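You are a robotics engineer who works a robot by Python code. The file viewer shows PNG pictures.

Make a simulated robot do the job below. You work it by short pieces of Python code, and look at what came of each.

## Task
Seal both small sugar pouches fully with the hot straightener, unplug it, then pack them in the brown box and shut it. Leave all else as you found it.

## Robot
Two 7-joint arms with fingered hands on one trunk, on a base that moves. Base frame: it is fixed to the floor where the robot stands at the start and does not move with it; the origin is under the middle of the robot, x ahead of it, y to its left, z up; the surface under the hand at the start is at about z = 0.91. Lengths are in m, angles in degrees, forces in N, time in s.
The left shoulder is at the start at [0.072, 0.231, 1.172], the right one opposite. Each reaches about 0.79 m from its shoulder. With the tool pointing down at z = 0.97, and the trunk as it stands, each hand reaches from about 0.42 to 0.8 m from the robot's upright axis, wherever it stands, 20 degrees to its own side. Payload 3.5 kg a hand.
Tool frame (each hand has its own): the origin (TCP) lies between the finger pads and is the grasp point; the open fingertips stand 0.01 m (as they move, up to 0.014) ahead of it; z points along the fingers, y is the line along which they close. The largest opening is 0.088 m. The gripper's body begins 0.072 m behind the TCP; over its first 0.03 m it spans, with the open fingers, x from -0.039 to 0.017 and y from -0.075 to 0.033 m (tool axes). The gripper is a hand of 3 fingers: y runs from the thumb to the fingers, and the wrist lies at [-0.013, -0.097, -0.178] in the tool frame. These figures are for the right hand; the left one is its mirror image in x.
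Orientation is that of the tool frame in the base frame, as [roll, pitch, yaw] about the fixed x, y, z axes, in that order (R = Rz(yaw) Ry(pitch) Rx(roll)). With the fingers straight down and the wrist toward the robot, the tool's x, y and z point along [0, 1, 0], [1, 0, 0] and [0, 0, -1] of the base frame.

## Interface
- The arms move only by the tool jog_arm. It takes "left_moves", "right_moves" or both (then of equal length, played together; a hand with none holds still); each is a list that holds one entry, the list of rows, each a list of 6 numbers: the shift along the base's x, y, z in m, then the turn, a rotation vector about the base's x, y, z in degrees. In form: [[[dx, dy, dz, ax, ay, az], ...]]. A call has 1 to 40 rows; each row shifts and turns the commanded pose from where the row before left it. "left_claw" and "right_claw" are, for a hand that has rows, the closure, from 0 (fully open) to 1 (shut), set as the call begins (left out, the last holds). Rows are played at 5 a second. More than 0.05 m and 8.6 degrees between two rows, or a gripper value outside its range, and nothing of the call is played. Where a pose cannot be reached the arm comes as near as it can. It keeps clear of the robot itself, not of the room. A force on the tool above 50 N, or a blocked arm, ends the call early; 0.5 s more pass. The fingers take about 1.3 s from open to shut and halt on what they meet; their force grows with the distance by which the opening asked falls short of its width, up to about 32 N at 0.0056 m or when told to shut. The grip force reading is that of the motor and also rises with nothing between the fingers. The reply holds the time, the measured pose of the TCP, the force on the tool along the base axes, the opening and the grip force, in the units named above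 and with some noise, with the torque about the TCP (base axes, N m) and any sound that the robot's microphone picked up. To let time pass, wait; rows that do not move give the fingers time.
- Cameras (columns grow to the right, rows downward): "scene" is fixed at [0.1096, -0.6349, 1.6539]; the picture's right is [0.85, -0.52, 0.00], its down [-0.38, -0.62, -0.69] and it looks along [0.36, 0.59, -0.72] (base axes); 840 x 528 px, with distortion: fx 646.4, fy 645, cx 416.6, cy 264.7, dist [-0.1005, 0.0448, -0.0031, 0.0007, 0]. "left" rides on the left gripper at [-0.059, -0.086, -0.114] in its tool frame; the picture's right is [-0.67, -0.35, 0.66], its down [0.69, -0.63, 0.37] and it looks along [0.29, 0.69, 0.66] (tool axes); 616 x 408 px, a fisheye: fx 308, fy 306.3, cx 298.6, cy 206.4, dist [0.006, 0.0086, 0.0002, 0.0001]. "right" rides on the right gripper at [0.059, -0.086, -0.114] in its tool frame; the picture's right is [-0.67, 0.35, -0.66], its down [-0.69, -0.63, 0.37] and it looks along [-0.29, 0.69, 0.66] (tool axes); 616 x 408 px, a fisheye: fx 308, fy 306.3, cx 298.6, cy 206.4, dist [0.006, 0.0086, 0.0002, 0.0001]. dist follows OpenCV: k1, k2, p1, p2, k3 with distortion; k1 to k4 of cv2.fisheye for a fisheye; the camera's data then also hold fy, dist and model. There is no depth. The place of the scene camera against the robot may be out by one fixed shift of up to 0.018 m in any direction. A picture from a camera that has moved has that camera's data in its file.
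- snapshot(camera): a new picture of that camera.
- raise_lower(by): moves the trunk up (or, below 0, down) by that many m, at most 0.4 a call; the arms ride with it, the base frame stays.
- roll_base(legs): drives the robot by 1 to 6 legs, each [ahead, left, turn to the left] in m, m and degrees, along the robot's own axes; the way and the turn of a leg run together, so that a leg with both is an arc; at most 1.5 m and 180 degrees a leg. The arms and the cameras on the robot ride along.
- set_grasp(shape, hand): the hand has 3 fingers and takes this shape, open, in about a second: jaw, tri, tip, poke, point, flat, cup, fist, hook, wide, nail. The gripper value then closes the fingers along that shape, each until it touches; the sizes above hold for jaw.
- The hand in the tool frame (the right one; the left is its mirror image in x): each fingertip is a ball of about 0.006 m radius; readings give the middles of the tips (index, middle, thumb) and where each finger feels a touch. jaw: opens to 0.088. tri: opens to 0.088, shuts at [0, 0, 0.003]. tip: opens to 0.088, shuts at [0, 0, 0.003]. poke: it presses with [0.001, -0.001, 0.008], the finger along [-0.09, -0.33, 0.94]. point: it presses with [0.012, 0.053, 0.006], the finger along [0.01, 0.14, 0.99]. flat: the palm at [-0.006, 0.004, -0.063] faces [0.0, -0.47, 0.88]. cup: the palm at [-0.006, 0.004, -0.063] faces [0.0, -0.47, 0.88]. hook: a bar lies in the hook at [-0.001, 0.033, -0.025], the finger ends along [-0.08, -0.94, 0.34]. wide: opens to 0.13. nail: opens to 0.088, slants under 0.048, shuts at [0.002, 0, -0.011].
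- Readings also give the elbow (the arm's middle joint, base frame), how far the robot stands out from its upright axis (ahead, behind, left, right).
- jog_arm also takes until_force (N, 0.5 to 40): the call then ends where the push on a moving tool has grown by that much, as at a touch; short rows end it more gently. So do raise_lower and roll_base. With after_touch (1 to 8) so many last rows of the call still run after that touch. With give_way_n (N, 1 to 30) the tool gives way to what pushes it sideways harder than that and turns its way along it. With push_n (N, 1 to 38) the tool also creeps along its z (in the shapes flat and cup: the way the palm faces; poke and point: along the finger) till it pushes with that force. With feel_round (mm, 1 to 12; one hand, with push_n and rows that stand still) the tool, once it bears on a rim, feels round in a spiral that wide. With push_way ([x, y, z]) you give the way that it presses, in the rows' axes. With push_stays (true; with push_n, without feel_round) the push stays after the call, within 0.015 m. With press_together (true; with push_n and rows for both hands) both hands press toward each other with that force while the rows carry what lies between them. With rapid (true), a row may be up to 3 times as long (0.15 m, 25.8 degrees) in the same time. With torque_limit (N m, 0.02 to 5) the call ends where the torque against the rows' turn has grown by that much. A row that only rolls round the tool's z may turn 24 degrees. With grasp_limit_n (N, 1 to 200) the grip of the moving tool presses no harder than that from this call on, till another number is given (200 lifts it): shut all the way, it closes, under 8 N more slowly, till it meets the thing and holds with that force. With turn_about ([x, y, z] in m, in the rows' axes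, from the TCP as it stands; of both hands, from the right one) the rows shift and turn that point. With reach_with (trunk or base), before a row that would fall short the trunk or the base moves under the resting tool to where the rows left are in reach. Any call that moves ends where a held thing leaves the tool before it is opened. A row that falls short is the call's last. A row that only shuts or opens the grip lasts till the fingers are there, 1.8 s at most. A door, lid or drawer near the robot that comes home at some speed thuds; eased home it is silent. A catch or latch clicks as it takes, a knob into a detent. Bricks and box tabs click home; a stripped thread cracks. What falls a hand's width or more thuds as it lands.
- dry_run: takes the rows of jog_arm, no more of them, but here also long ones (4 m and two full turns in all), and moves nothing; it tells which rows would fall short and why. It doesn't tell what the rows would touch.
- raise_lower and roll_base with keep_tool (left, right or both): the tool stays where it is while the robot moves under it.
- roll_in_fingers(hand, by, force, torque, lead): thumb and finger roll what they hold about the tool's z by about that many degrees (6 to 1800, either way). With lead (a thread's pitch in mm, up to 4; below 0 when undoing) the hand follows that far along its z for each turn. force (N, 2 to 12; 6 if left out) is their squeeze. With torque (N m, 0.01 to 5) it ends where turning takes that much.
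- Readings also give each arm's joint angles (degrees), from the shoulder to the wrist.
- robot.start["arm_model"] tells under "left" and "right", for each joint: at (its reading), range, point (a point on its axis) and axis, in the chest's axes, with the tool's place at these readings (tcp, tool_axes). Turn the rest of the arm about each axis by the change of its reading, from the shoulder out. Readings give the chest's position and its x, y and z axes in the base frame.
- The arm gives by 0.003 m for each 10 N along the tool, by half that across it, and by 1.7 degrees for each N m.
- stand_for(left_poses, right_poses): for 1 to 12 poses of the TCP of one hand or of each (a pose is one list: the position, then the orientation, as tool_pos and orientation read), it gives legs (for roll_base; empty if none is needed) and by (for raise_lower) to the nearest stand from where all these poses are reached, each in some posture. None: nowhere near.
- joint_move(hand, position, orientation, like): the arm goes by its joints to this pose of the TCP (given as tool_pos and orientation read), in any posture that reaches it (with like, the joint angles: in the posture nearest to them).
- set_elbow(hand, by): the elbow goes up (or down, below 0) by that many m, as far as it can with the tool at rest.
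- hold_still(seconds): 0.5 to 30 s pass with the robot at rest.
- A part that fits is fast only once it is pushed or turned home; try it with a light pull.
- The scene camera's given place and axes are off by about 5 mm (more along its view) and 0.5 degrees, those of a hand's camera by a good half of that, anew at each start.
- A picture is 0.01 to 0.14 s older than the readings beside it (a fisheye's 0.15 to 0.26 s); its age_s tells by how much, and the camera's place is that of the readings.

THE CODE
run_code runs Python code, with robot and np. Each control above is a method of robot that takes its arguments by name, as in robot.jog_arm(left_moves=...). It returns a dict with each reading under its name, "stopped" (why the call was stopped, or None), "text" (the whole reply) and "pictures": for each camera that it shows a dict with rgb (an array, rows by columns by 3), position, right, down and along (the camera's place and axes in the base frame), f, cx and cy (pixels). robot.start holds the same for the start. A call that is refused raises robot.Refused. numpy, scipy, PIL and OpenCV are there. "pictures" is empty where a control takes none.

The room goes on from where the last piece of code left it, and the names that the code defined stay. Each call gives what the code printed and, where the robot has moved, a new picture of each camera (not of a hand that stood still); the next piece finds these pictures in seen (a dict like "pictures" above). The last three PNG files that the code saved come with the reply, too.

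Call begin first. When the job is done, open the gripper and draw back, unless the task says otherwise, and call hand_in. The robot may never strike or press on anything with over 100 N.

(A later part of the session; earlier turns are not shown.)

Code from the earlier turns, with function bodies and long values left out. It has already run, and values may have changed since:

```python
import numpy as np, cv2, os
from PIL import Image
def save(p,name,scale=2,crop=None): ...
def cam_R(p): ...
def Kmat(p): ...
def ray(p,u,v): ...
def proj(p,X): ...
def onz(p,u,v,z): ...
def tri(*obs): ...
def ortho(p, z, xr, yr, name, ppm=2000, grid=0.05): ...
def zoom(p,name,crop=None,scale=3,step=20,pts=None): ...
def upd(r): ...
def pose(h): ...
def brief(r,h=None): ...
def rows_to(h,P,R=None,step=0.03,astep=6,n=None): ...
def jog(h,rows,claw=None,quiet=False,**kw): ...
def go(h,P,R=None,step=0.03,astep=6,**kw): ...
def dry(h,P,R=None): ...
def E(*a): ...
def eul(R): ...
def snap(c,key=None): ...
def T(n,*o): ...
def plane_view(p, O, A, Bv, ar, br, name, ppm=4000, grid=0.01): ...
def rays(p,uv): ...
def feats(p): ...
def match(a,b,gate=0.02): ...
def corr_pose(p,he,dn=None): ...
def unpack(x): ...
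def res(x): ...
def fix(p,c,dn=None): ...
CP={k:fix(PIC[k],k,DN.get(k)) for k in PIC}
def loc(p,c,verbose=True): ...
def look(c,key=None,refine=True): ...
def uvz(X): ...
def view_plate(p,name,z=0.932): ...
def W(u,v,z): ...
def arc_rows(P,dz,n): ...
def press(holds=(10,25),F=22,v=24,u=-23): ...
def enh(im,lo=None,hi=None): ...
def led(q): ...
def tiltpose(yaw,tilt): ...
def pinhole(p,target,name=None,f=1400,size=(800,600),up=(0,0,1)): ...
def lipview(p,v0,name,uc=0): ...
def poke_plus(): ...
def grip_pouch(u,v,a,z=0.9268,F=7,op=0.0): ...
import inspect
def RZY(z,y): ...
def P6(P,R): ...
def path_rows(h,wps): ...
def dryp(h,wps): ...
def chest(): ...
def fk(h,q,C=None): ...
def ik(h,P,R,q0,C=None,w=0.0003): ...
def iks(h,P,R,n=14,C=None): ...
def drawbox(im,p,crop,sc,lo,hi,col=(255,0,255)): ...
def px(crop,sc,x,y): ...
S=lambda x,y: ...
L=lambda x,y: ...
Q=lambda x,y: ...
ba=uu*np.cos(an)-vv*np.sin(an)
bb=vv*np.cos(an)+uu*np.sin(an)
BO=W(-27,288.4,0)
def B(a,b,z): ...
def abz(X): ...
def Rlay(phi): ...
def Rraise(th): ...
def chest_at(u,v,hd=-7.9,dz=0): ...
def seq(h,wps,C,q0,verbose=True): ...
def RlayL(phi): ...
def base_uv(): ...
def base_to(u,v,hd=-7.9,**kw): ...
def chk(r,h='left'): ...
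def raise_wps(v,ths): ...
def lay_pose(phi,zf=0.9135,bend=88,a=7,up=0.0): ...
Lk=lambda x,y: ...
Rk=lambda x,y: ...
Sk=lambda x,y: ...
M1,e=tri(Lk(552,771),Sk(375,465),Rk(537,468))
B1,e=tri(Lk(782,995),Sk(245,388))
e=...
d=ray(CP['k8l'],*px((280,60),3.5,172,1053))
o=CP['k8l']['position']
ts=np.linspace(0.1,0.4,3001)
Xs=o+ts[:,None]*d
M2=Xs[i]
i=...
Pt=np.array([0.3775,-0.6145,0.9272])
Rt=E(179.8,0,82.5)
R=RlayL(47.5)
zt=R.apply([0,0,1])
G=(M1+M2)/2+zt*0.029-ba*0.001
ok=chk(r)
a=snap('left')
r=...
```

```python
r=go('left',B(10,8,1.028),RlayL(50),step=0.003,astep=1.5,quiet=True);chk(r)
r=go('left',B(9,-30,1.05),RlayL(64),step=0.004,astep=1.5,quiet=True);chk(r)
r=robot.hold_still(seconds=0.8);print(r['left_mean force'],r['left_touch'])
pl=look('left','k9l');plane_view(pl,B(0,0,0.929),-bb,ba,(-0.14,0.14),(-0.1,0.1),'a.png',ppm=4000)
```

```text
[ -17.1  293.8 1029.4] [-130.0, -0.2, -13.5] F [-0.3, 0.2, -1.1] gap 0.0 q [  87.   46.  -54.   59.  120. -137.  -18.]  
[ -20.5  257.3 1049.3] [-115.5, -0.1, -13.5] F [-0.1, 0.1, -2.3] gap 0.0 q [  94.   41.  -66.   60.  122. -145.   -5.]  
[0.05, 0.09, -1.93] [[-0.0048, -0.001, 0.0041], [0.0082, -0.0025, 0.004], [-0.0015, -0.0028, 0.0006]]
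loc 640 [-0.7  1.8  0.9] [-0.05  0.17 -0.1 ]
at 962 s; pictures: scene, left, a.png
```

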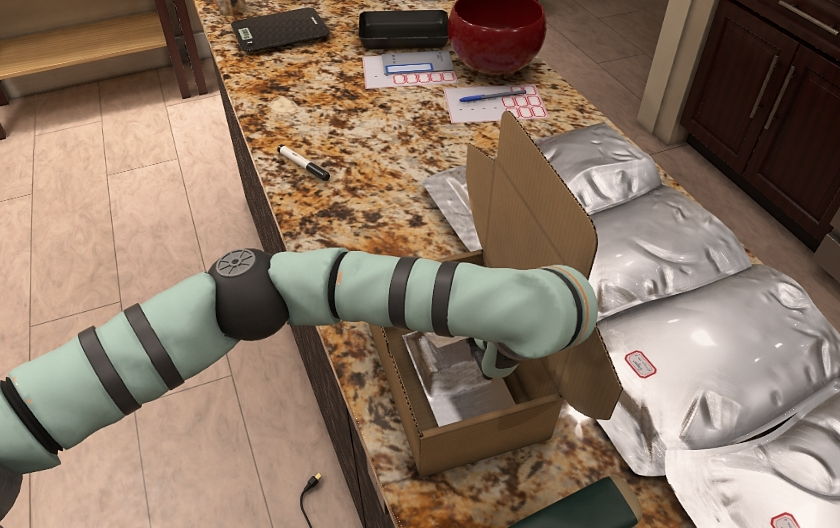

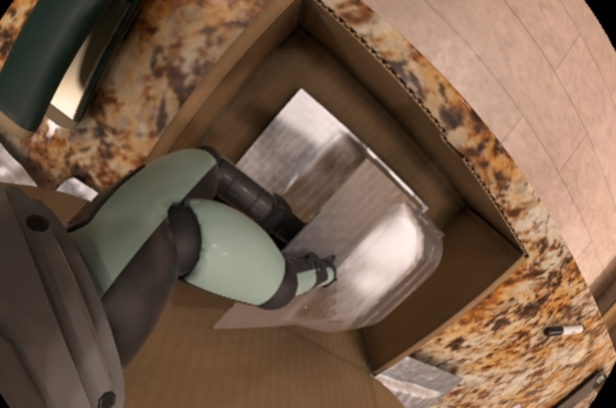

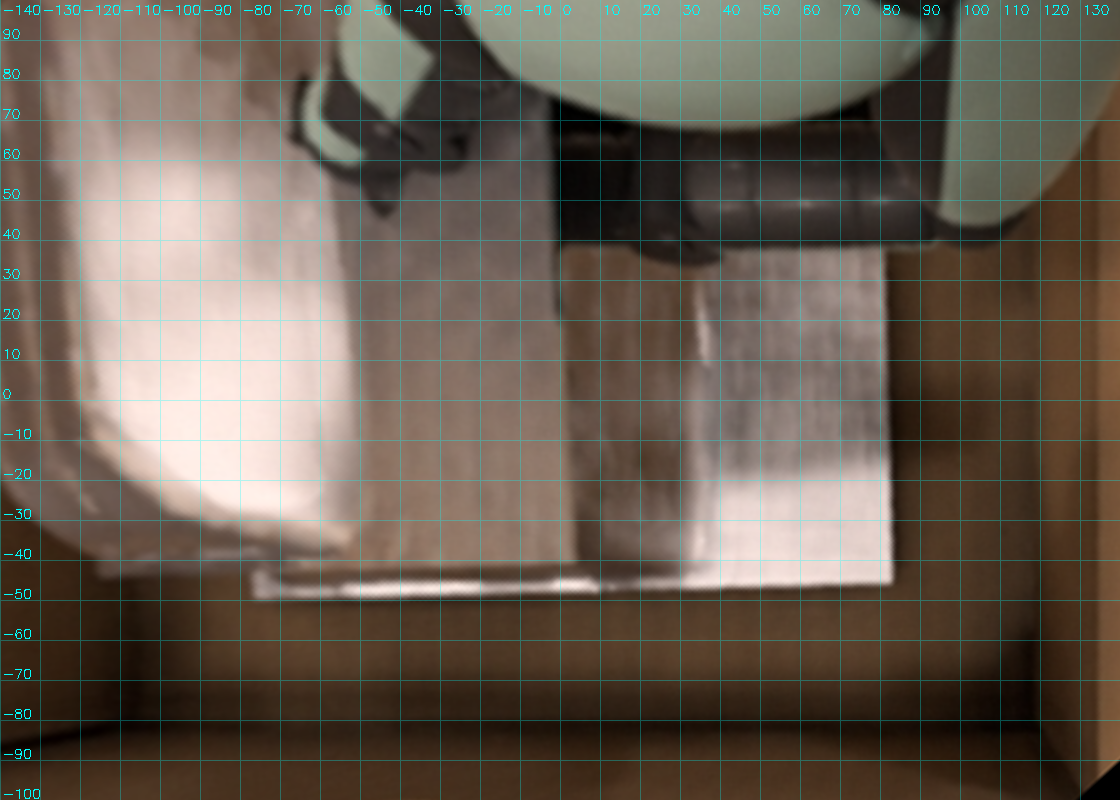

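```python
r=go('left',B(6,-38,1.025),RlayL(64),step=0.004,astep=1.5,quiet=True,until_force=3);chk(r)
r=go('left',B(6,-38,1.008),RlayL(63),step=0.003,astep=1.5,quiet=True,until_force=3);chk(r)
r=jog('left',[[0]*6]*4,claw=1.0,grasp_limit_n=9,quiet=True);print(r['left_mean force'],r['left_grip_force'],r['left_touch'])
r=go('left',B(6,-38,0.992),RlayL(58),step=0.002,astep=1,quiet=True,until_force=4);chk(r)
r=robot.hold_still(seconds=0.8);print(r['left_mean force'],r['left_touch']);a=snap('left')
r=go('left',B(6,-39,0.978),RlayL(52),step=0.002,astep=1,quiet=True,until_force=4);chk(r)
r=robot.hold_still(seconds=0.8);print(r['left_mean force'],r['left_touch'],abz(pose('left')[0]));b=snap('left')
Image.fromarray(np.hstack([a['rgb'],b['rgb']])).save('a.png')
```

```text
[ -24.8  249.  1026.2] [-116.0, 0.1, -13.5] F [-0.6, -0.1, -1.8] gap 0.0 q [  91.   41.  -66.   63.  120. -143.   -4.]  
[ -24.5  250.2 1007.5] [-116.9, 0.0, -13.4] F [1.0, -0.3, -0.8] gap 0.0 q [  89.   40.  -64.   63.  117. -140.   -6.]  
[-0.08, 0.51, -0.9] 9.6 [[-0.0035, -0.0021, 0.003], [0.0083, -0.0012, 0.0046], [0.0027, -0.0026, 0.0023]]
[-27.2 249.6 991.6] [-122.2, 0.0, -13.6] F [0.2, 0.1, -1.2] gap 0.0 q [  86.   42.  -61.   64.  116. -136.   -9.]  
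[-0.14, -0.02, -0.46] [[-0.005, -0.0016, 0.0023], [0.0105, -0.0015, 0.0033], [0.0008, -0.0031, 0.0025]]
[-23.4 249.2 980.2] [-127.4, -0.3, -14.0] F [0.7, -1.4, 2.6] gap 0.0 q [  84.   42.  -58.   62.  114. -132.  -14.]  
[0.08, -0.56, 2.85] [[-0.0064, 0.008, -0.0242], [0.0105, -0.0013, 0.0031], [0.0003, -0.0046, 0.0046]] [  7.4 -38.7 980.2]
at 972 s; pictures: scene, left, a.png
```

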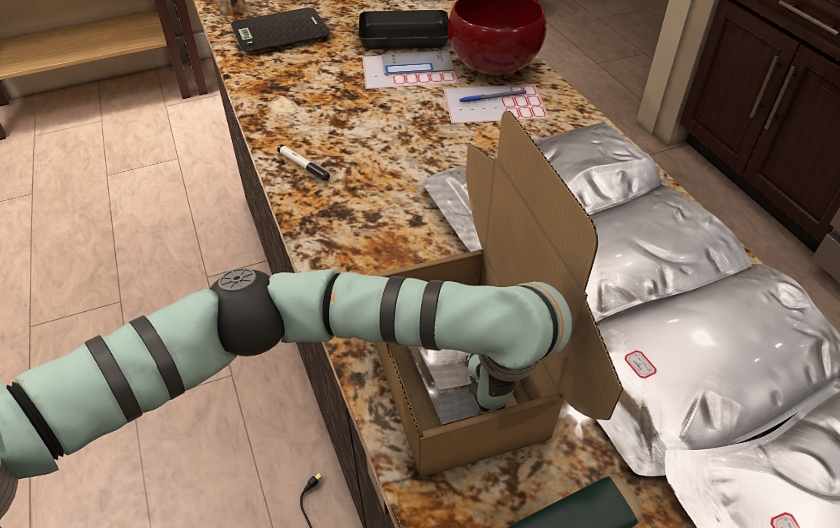

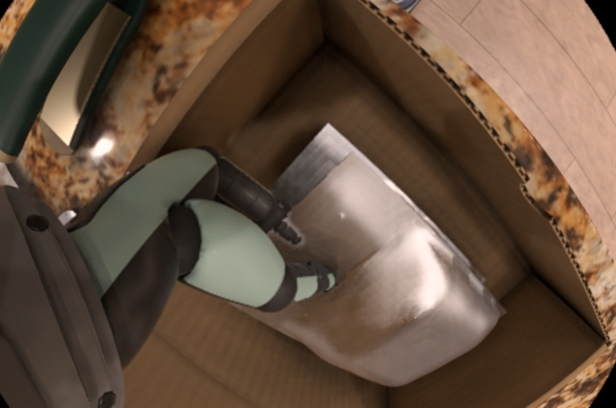

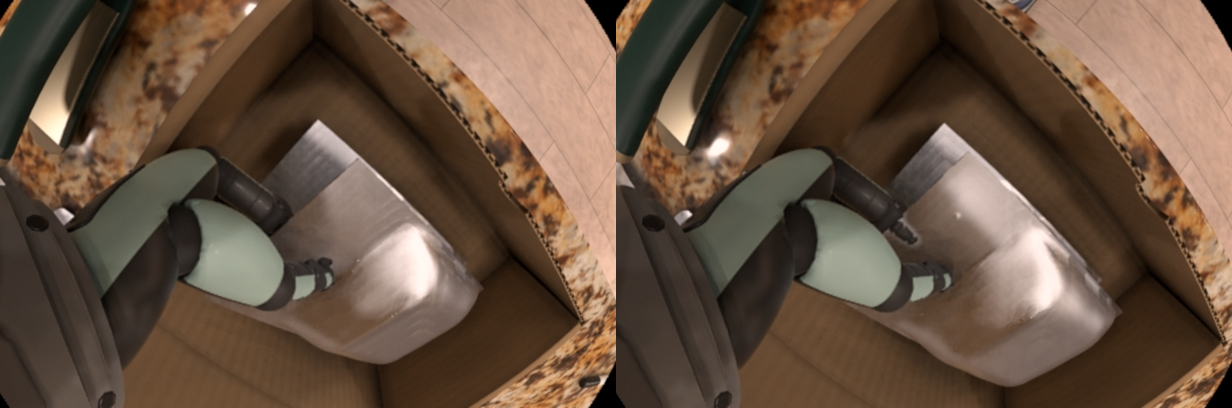

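```python
r=jog('left',[[0,0,-0.001,0,0,0]]*3+[[0]*6]*3,claw=0.42,grasp_limit_n=200,quiet=True);chk(r);print(r['left_mean force'],r.get('left_touch'),r['left_fingertips'])
pl=look('left','k10l');plane_view(pl,B(0,0,0.965),-bb,ba,(-0.14,0.14),(-0.1,0.1),'a.png',ppm=4000)
```

```text
[-23.1 248.7 975.9] [-127.7, 0.0, -13.4] F [0.5, 0.4, -0.8] gap 0.0502 q [  84.   42.  -58.   62.  114. -132.  -14.]  
[-0.07, 0.08, -0.08] None [[-0.0051, 0.0308, 0.0037], [0.0103, 0.031, 0.0036], [0.0006, -0.0319, 0.0035]]
loc 156 [0.6 2.5 0.4] [-0.19  0.1   0.11]
at 974 s; pictures: scene, left, a.png
```

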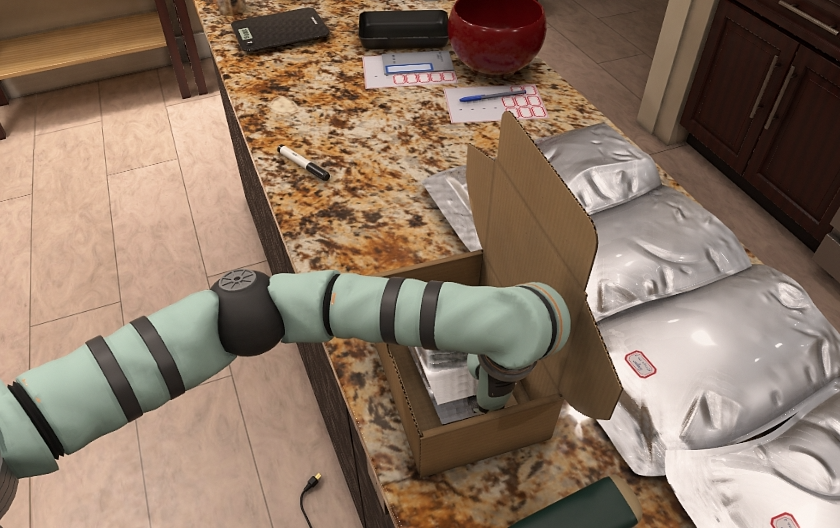

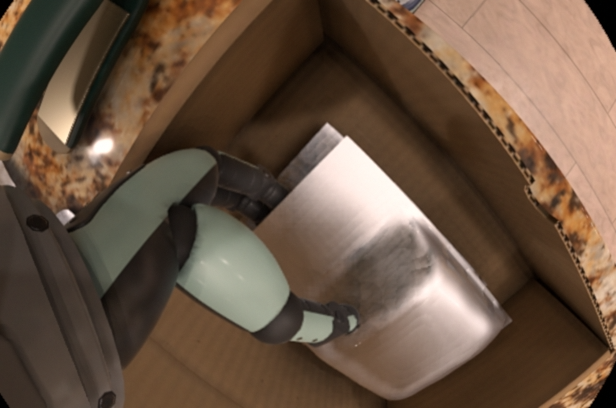

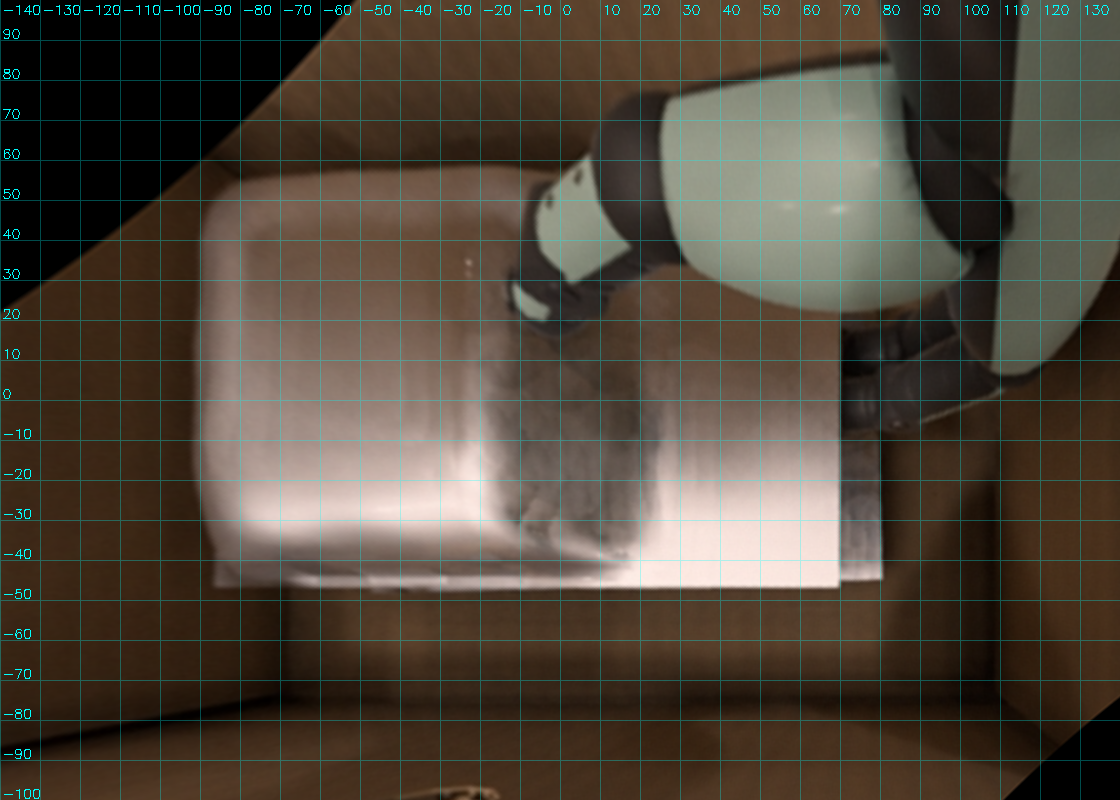

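```python
r=jog('left',[[0]*6]*3,claw=0.2,quiet=True);chk(r);print(r.get('left_touch'))
r=go('left',B(6,-47,0.974),RlayL(28),step=0.003,astep=1.5,quiet=True,until_force=2.5);ok=chk(r);print(r.get('left_touch'),abz(pose('left')[0]))
a=snap('left')
if ok:
    r=go('left',B(4,-47,1.02),RlayL(27),step=0.003,astep=1.5,quiet=True,until_force=2.5);ok=chk(r);print(r.get('left_touch'))
if ok:
    r=go('left',B(-15,-45,1.11),RlayL(22),step=0.01,quiet=True);chk(r)
robot.hold_still(seconds=2.0)
pl=look('left','k11l');plane_view(pl,B(0,0,0.965),-bb,ba,(-0.14,0.14),(-0.1,0.1),'a.png',ppm=4000)
```

```text
[-23.  248.8 975.9] [-127.7, 0.0, -13.4] F [-0.7, -0.1, 0.4] gap 0.0718 q [  84.   42.  -58.   62.  114. -132.  -14.]  
None
[-25.1 242.1 974.7] [-152.6, -0.1, -13.4] F [-0.4, -0.3, -0.6] gap 0.0718 q [  78.   46.  -45.   60.  124. -123.  -25.]  
None [  6.4 -45.9 974.7]
[ -28.4  242.7 1019.2] [-152.4, 0.0, -14.1] F [0.8, 0.7, -0.6] gap 0.0718 q [  84.   48.  -46.   60.  131. -129.  -21.]  
None
[ -46.9  243.6 1110.2] [-157.9, 0.3, -13.1] F [-0.2, -0.5, -0.1] gap 0.0718 q [  93.   53.  -50.   58.  149. -137.  -13.]  
loc 975 [-1.6  2.1 -0.6] [-0.01  0.07  0.  ]
at 987 s; pictures: scene, left, a.png
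```

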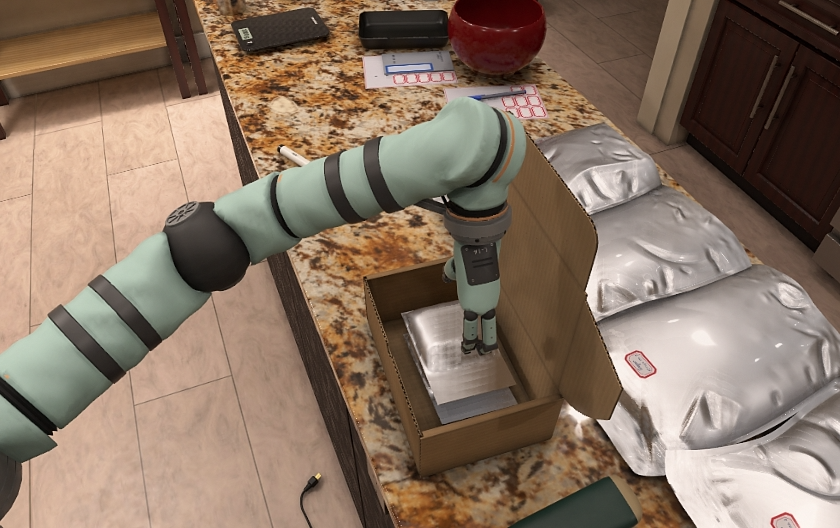

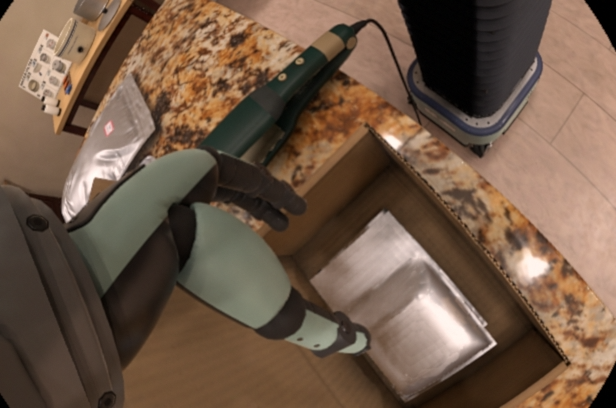

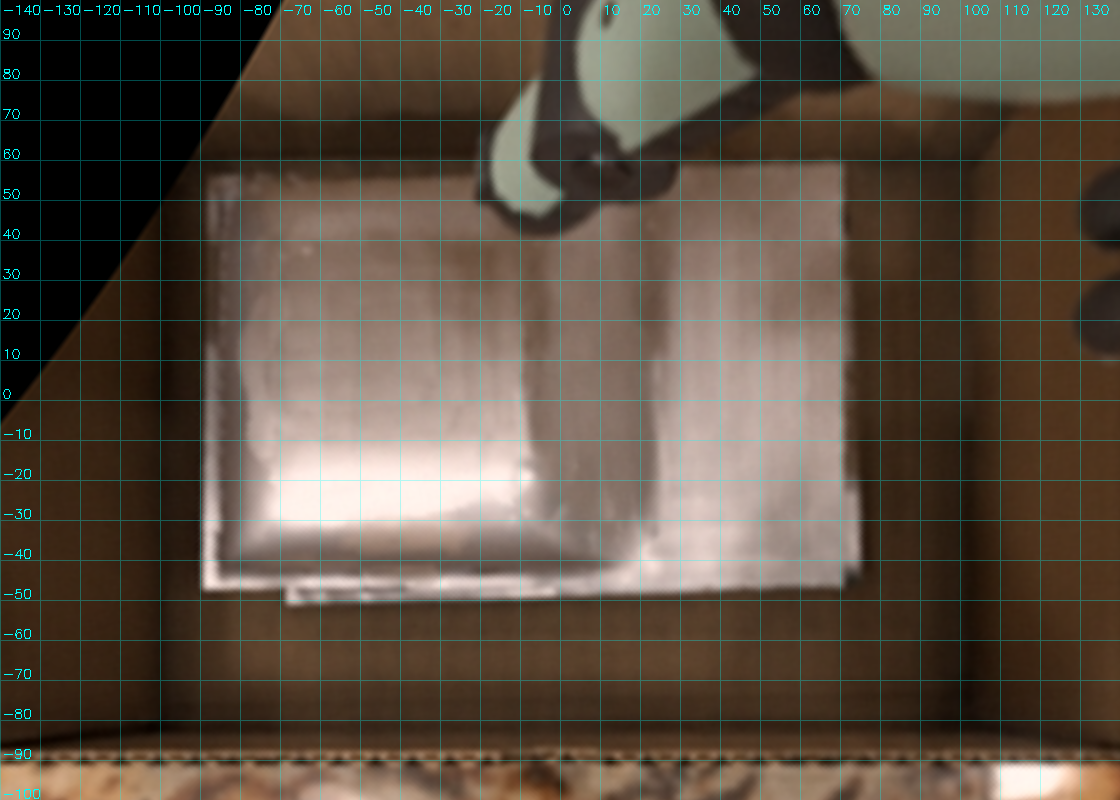

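```python
for P,R in [(B(-50,-25,1.14),RlayL(20)),(W(-170,200,1.15),E(180,0,30)),(W(-260,260,1.15),E(180,0,60))]:
    r=go('left',P,R,step=0.02,astep=5,quiet=True,claw=0.5);chk(r)
r=go('right',W(-270,-230,1.15),E(180,0,100),step=0.02,astep=5,quiet=True,claw=0.5);chk(r,'right')
r=robot.set_grasp(shape='jaw',hand='right');upd(r)
base_to(-640,230,hd=-13.5)
RB=E(180,0,76.5)
wR=[(B(-100,-190,1.20),RB),(B(72,-186,1.20),RB),(B(72,-186,1.12),RB),(B(10,-170,1.12),RB),(B(-10,-110,1.12),RB)]
wL=[(B(-100,190,1.20),RB),(B(72,186,1.20),RB),(B(72,186,1.12),RB),(B(10,170,1.12),RB),(B(-10,110,1.12),RB)]
dryp('right',wR);dryp('left',wL);
print(abz(pose('left')[0]),abz(pose('right')[0]),abz(W(*base_uv()[:2],0)))
```

```text
[ -79.   269.9 1139.4] [-160.2, -0.3, -13.7] F [0.7, -0.5, -0.3] gap 0.0379 q [  94.   62.  -50.   66.  158. -139.  -10.]  
[-169.7  198.9 1149.8] [-179.7, 0.0, 30.1] F [-0.4, -0.2, 0.6] gap 0.0435 q [ 78.  84. -37. 111. 135. -90.  27.]  
[-259.1  261.6 1150.9] [179.4, 0.0, 59.7] F [-0.4, 1.3, 0.3] gap 0.0435 q [ 70. 119. -34. 133. 133. -72.  44.]  
[-270.5 -230.1 1150.4] [-180.0, 0.0, 100.0] F [-1.5, 0.0, 0.6] gap 0.0649 q [ 87.  95. -36. 139. 128. -96.  84.]  
base [-633.9  232.1  -13.6] None []
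every row is in reach
right fingertips at the last pose, as now bent (base frame): [[0.417, -0.334, 1.119], [0.415, -0.348, 1.118], [0.32, -0.316, 1.12]]
every row is in reach
left fingertips at the last pose, as now bent (base frame): [[0.447, -0.125, 1.117], [0.45, -0.11, 1.117], [0.393, -0.106, 1.117]]
[-231.7  173.3 1150.8] [-236.3 -317.4 1148.6] [-598.5 -115.3    0. ]
at 999 s; pictures: scene, right, left
```

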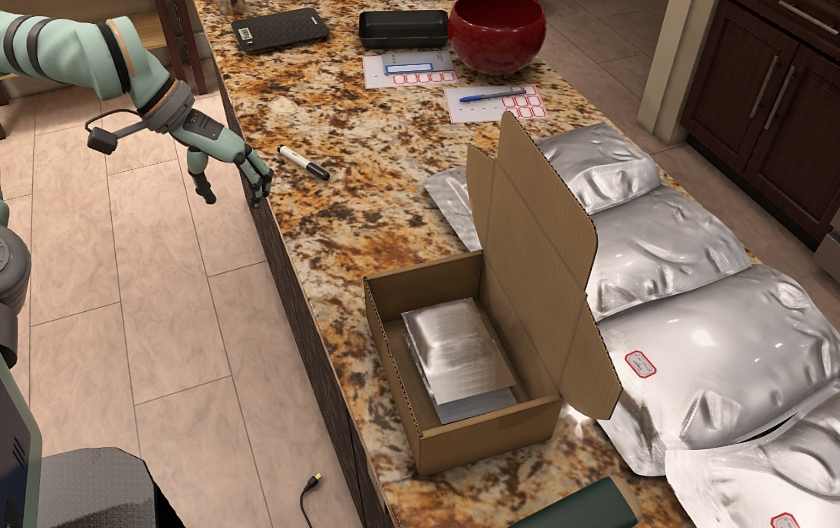

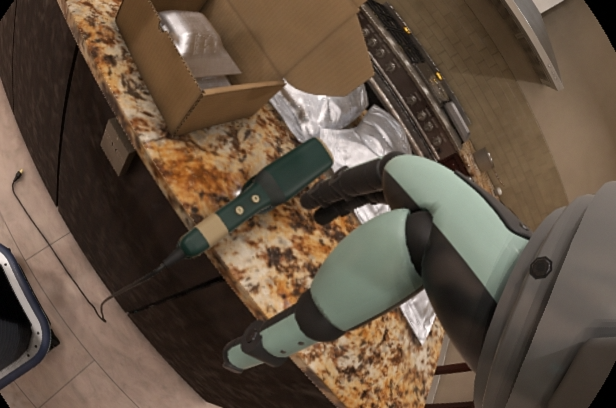

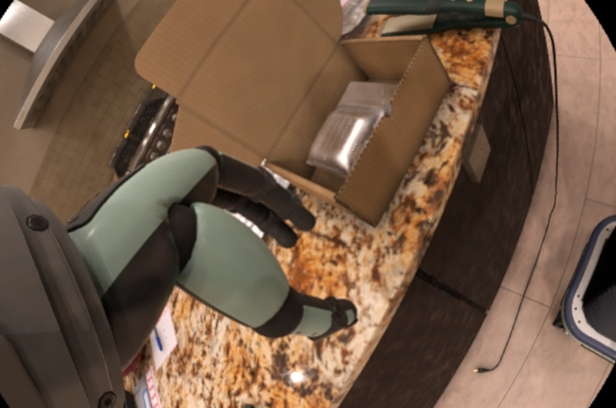

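```python
r=go('right',B(-100,-190,1.20),RB,step=0.02,astep=5,quiet=True,claw=0.4,grasp_limit_n=200);chk(r,'right')
r=go('right',B(72,-186,1.20),RB,step=0.012,quiet=True);chk(r,'right')
r=go('right',B(72,-186,1.122),RB,step=0.005,quiet=True,until_force=2.5);ok=chk(r,'right')
r=robot.hold_still(seconds=0.6)
p=look('right','f1');zoom(p,'a.png',scale=2,step=40)
```

```text
[-145.7  109.  1200. ] [-179.7, 0.1, 76.4] F [-0.1, -0.2, 0.4] gap 0.0529 q [ 114.   55.  -62.  103.  121. -119.  113.]  
[  27.7   95.4 1201.4] [180.0, -0.1, 76.4] F [0.3, -0.5, 0.4] gap 0.0529 q [ 112.   32.  -56.   49.   99. -105.   72.]  
[  24.7   97.6 1120.4] [179.5, 0.3, 76.8] F [0.0, -1.0, -0.3] gap 0.0529 q [ 102.   36.  -58.   64.   93. -100.   78.]  
loc 979 [0.8 1.  0.3] [ 0.04 -0.09 -0.05]
at 1011 s; pictures: scene, right, a.png
```

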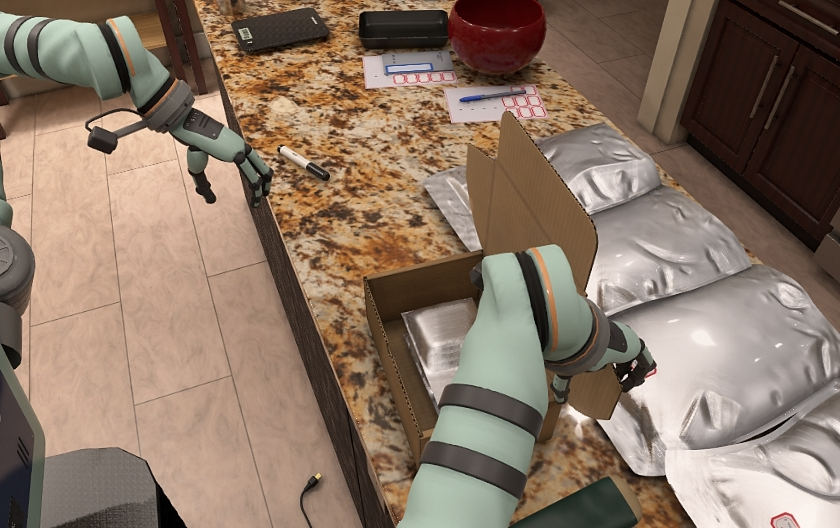

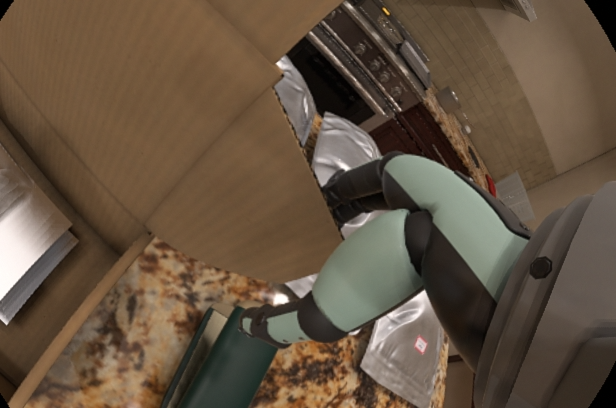

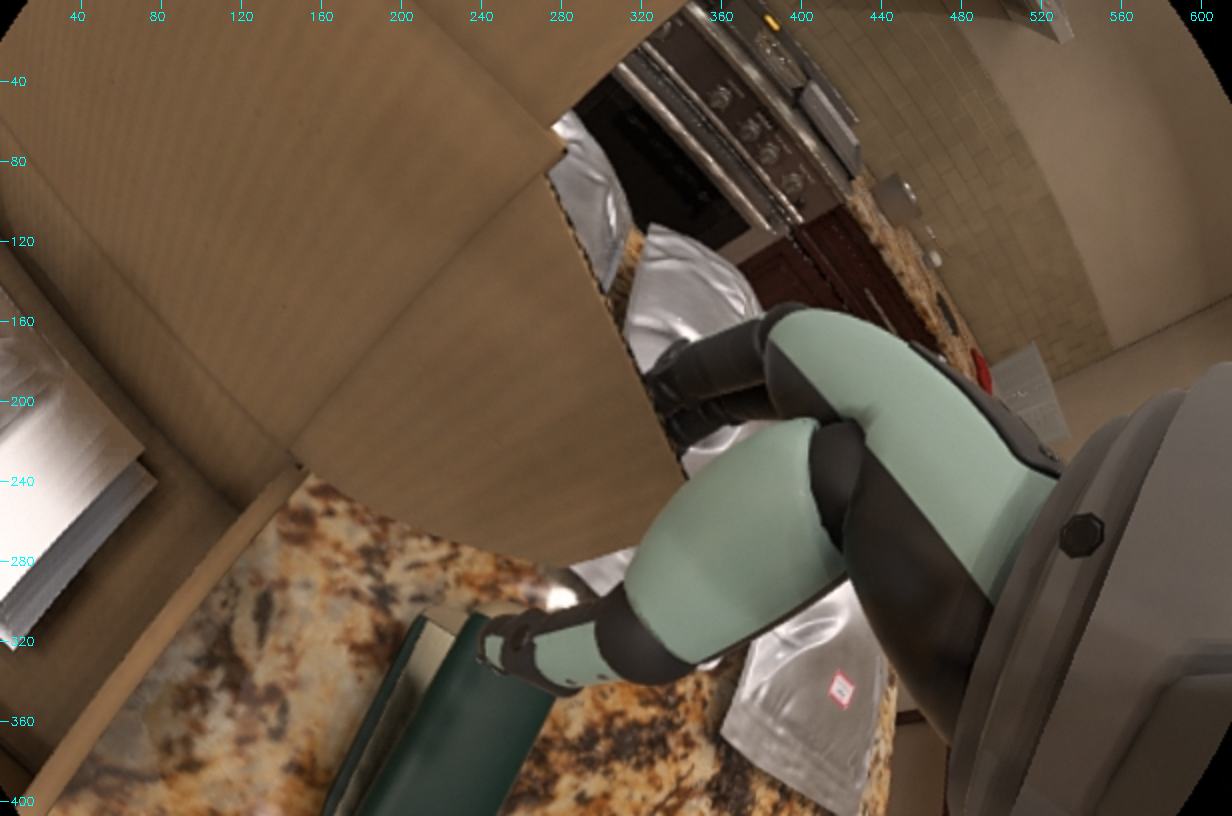

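```python
def flap_tcp(psi,s,z=1.122,rad=66,ah=89,off=8):
    p=np.radians(psi);a=ah-rad*np.sin(p)+off*np.cos(p);b=116+rad*np.cos(p)+off*np.sin(p)
    return B(a-32,s*(b+5),z)
r=jog('right',path_rows('right',[(flap_tcp(p,-1),RB) for p in np.arange(0,31,3)]),quiet=True,until_force=4);chk(r,'right')
r=robot.hold_still(seconds=1.0);print(r['right_mean force'],r.get('right_touch'))
a=snap('right');al=snap('left')
r=jog('right',path_rows('right',[(flap_tcp(p,-1),RB) for p in np.arange(27,8,-3)]),quiet=True);chk(r,'right')
r=robot.hold_still(seconds=1.0);print(r['right_mean force'],r.get('right_touch'))
b=snap('right');bl=snap('left')
Image.fromarray(np.vstack([np.hstack([a['rgb'],b['rgb']]),np.hstack([al['rgb'],bl['rgb']])])).save('a.png')
```

```text
[ -12.9  104.3 1121.8] [179.9, -0.3, 76.3] F [2.2, -0.7, -0.2] gap 0.0531 q [ 101.   40.  -59.   77.   97. -105.   89.]  
[1.02, -1.03, 0.43] [[0.0061, 0.0265, 0.0046], None, None]
[   9.2   97.  1121.3] [-179.8, 0.3, 76.7] F [0.6, 0.0, -0.5] gap 0.0534 q [ 101.   38.  -59.   69.   95. -103.   82.]  
[0.17, 0.02, 0.0] None
at 1017 s; pictures: scene, right, a.png
```

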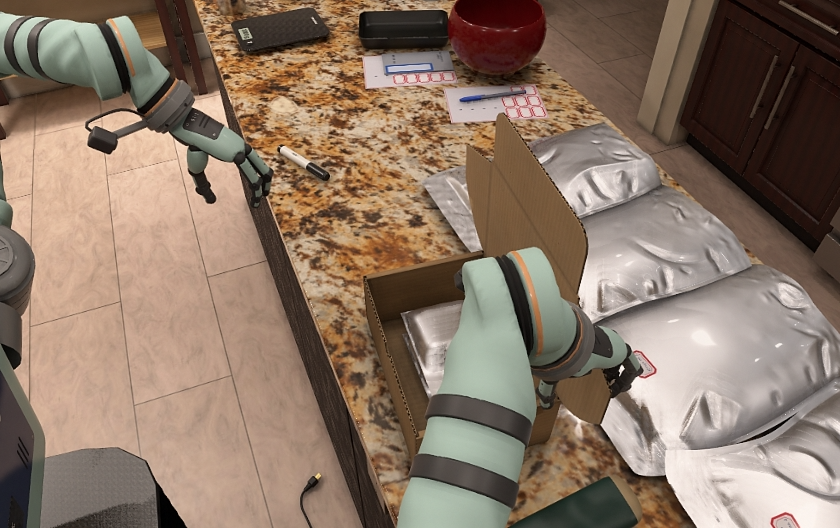

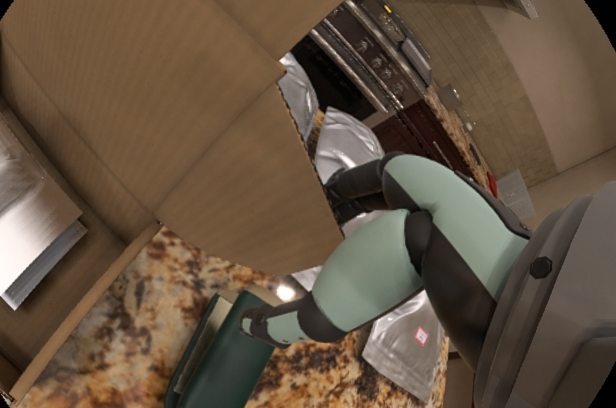

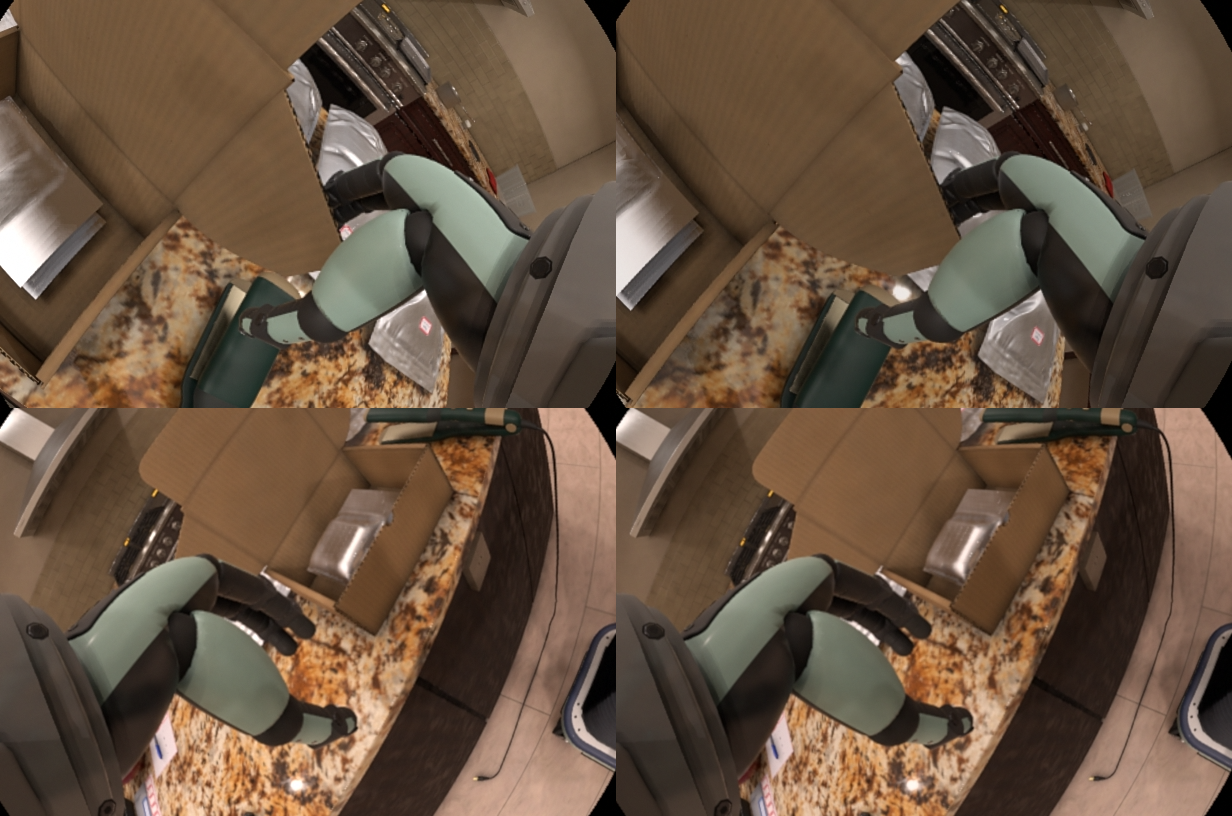

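```python
def box_model(lid=90,fr=0,fl=0,ff=0,da=0,db=0,rot=0):
    # returns polylines in world; lid: angle open (90 upright, 0 shut)
    L=np.radians(lid);e=np.array([-np.cos(L),0,np.sin(L)]);n=np.array([-np.sin(L),0,-np.cos(L)]);H=np.array([86.5,0,1011.]);y=np.array([0,1.,0])
    out=[]
    out.append([np.array(p,float) for p in [(-87,-129,1010),(87,-129,1010),(87,129,1010),(-87,129,1010),(-87,-129,1010),(-87,-129,910),(-87,129,910),(-87,129,1010)]])
    out.append([np.array(p,float) for p in [(-87,-129,910),(87,-129,910),(87,-129,1010)]])
    out.append([H-116.5*y,H-116.5*y+170*e,H+116.5*y+170*e,H+116.5*y,H-116.5*y])
    for s,f in ((-1,fr),(1,fl)):
        d=s*y*np.cos(np.radians(f))+n*np.sin(np.radians(f));O=H+s*116.5*y
        out.append([O+166*e,O+130.5*e+89*d,O+73.5*e+89*d,O+45*e+72*d,O+22*e+48*d,O+8*e+22*d,O+3*e])
    d=e*np.cos(np.radians(ff))+n*np.sin(np.radians(ff));O=H+170*e
    out.append([O-112*y,O-112*y+72*d,O-106*y+85*d,O-94*y+91*d,O+94*y+91*d,O+106*y+85*d,O+112*y+72*d,O+112*y])
    c,s_=np.cos(np.radians(rot)),np.sin(np.radians(rot))
    return [np.array([B(c*p[0]-s_*p[1]+da,s_*p[0]+c*p[1]+db,p[2]/1000) for p in pl]) for pl in out]
def overlay(p,model,crop=None,scale=2,name=None):
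    crop=crop or (0,0,p['rgb'].shape[1],p['rgb'].shape[0]);im=zoom(p,None,crop=crop,scale=scale,step=40)
    for pl in model:
        pts=np.concatenate([np.linspace(pl[i],pl[i+1],12) for i in range(len(pl)-1)])
        uv=(proj(p,pts)+.5-np.array(crop[:2]))*scale
        cv2.polylines(im,[np.clip(uv,-5000,5000).astype(np.int32)],False,(0,255,0),1,cv2.LINE_AA)
    if name: Image.fromarray(im).save(name)
    return im
overlay(CP['s5'],box_model(),crop=(340,90,640,490),scale=2.5,name='c.png')
ps=fix(snap('scene'),'s');pr=look('right','f2')
m=box_model(lid=87.5,fr=10)
overlay(ps,m,crop=(340,90,640,490),scale=2.5,name='a.png');overlay(pr,m,crop=(0,0,420,408),scale=2.5,name='b.png');
```

```text
loc 1064 [0.1 0.5 0.4] [-0.01 -0.01 -0.07]
at 1017 s; pictures: c.png, a.png, b.png
```

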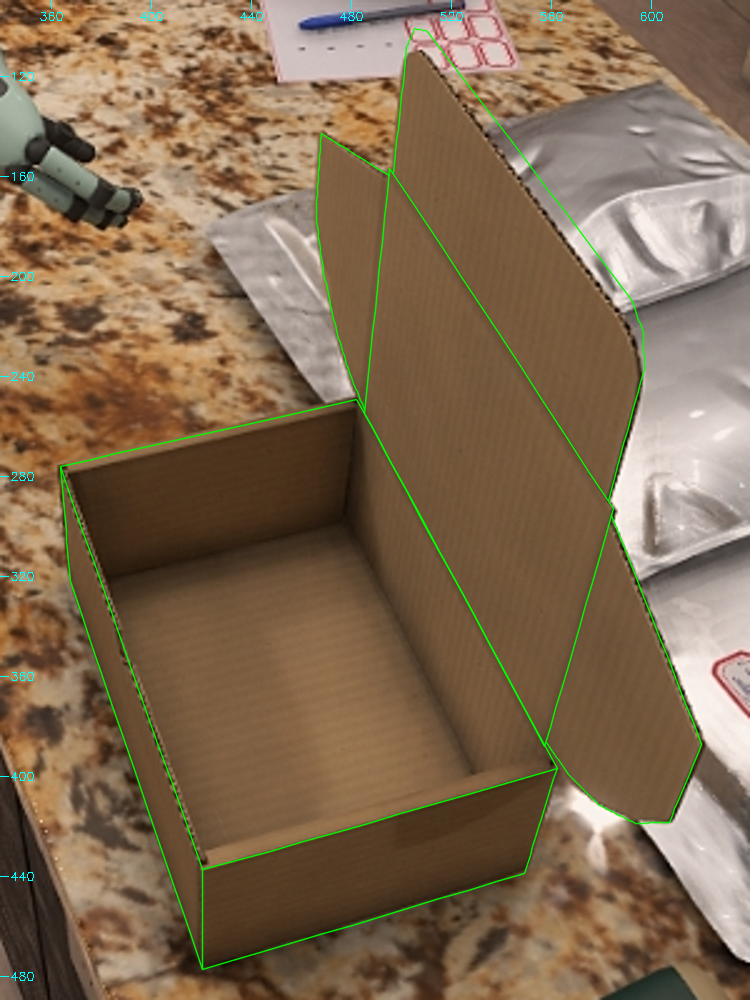

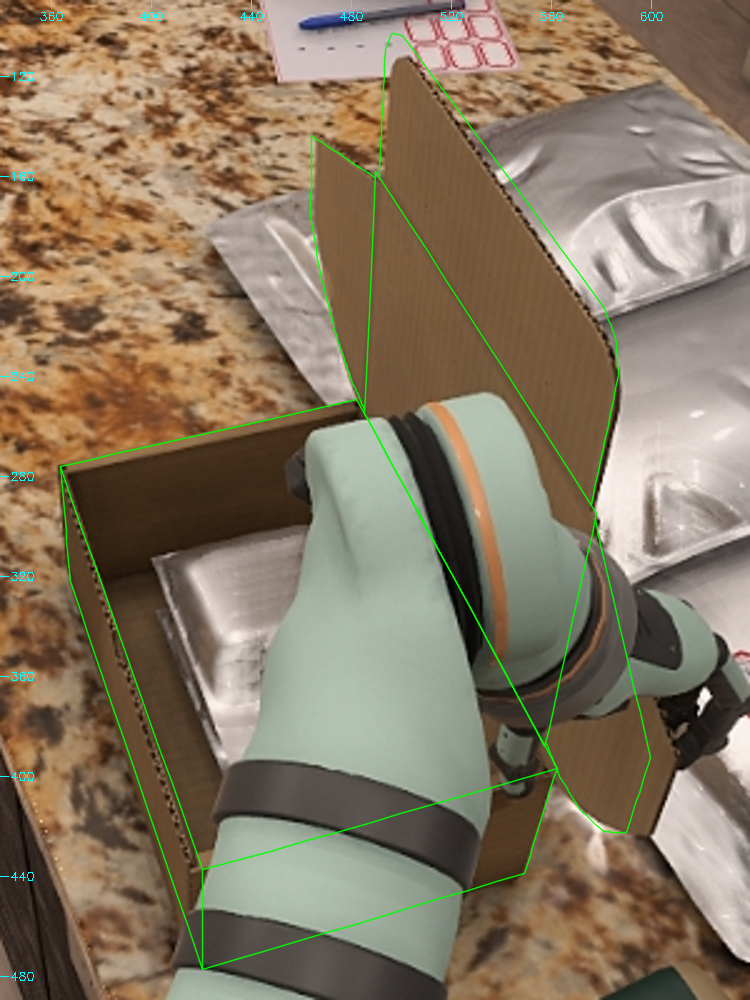

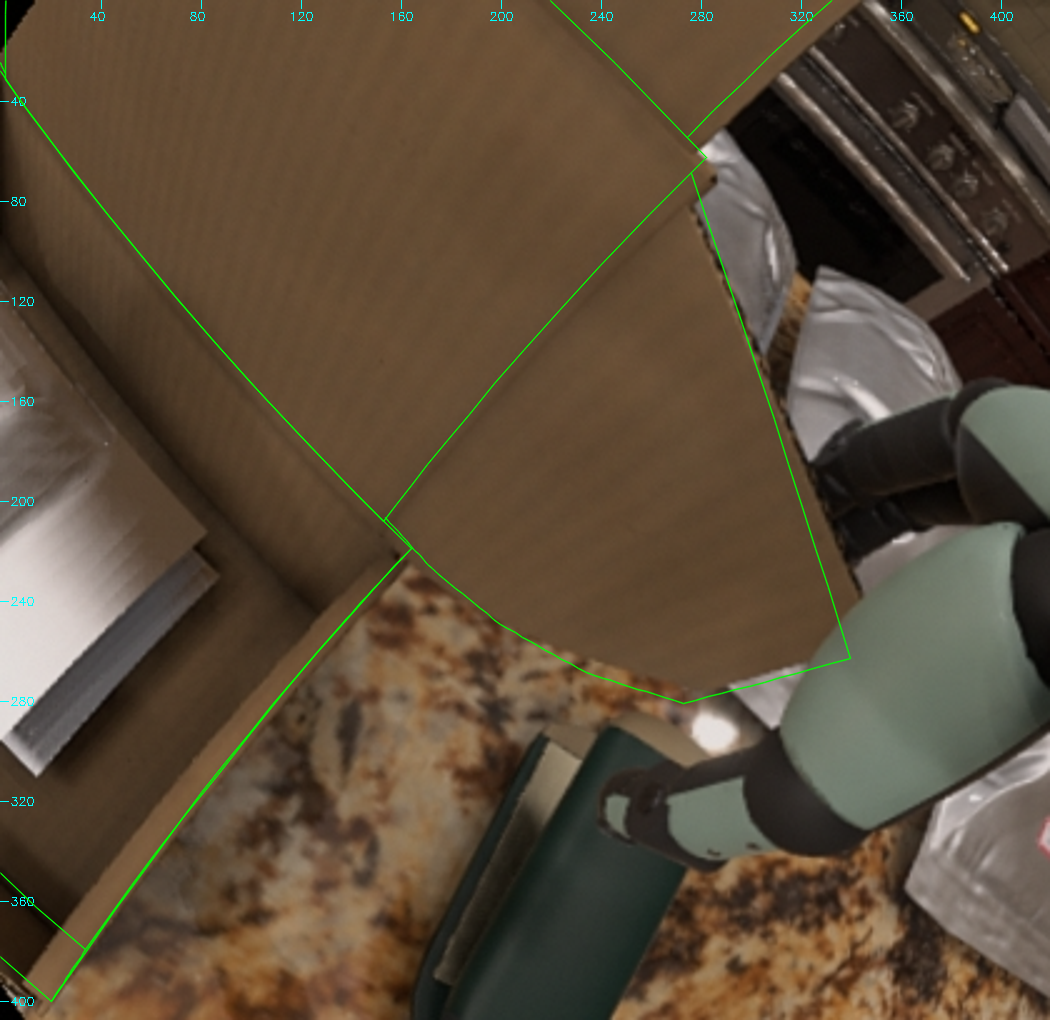

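```python
src=inspect.getsource(box_model).replace('+72*d,O-106*y+85*d,O-94*y+91*d,O+94*y+91*d,O+106*y+85*d,O+112*y+72*d','+62*d,O-106*y+75*d,O-94*y+80*d,O+94*y+80*d,O+106*y+75*d,O+112*y+62*d')
exec(src)
pa=loc(a,'right');pal=loc(al,'left');CP['f_a']=pa;CP['f_al']=pal
m=box_model(lid=78,fr=3,da=-3)
overlay(pa,m,crop=(0,0,420,408),scale=2.5,name='a.png');overlay(pal,m,crop=(120,0,480,260),scale=3,name='b.png');
```

```text
loc 1198 [-0.7  2.  -0. ] [ 0.07  0.07 -0.08]
loc 582 [-1.5  1.4  1.2] [ 0.04  0.11 -0.12]
at 1017 s; pictures: a.png, b.png
```

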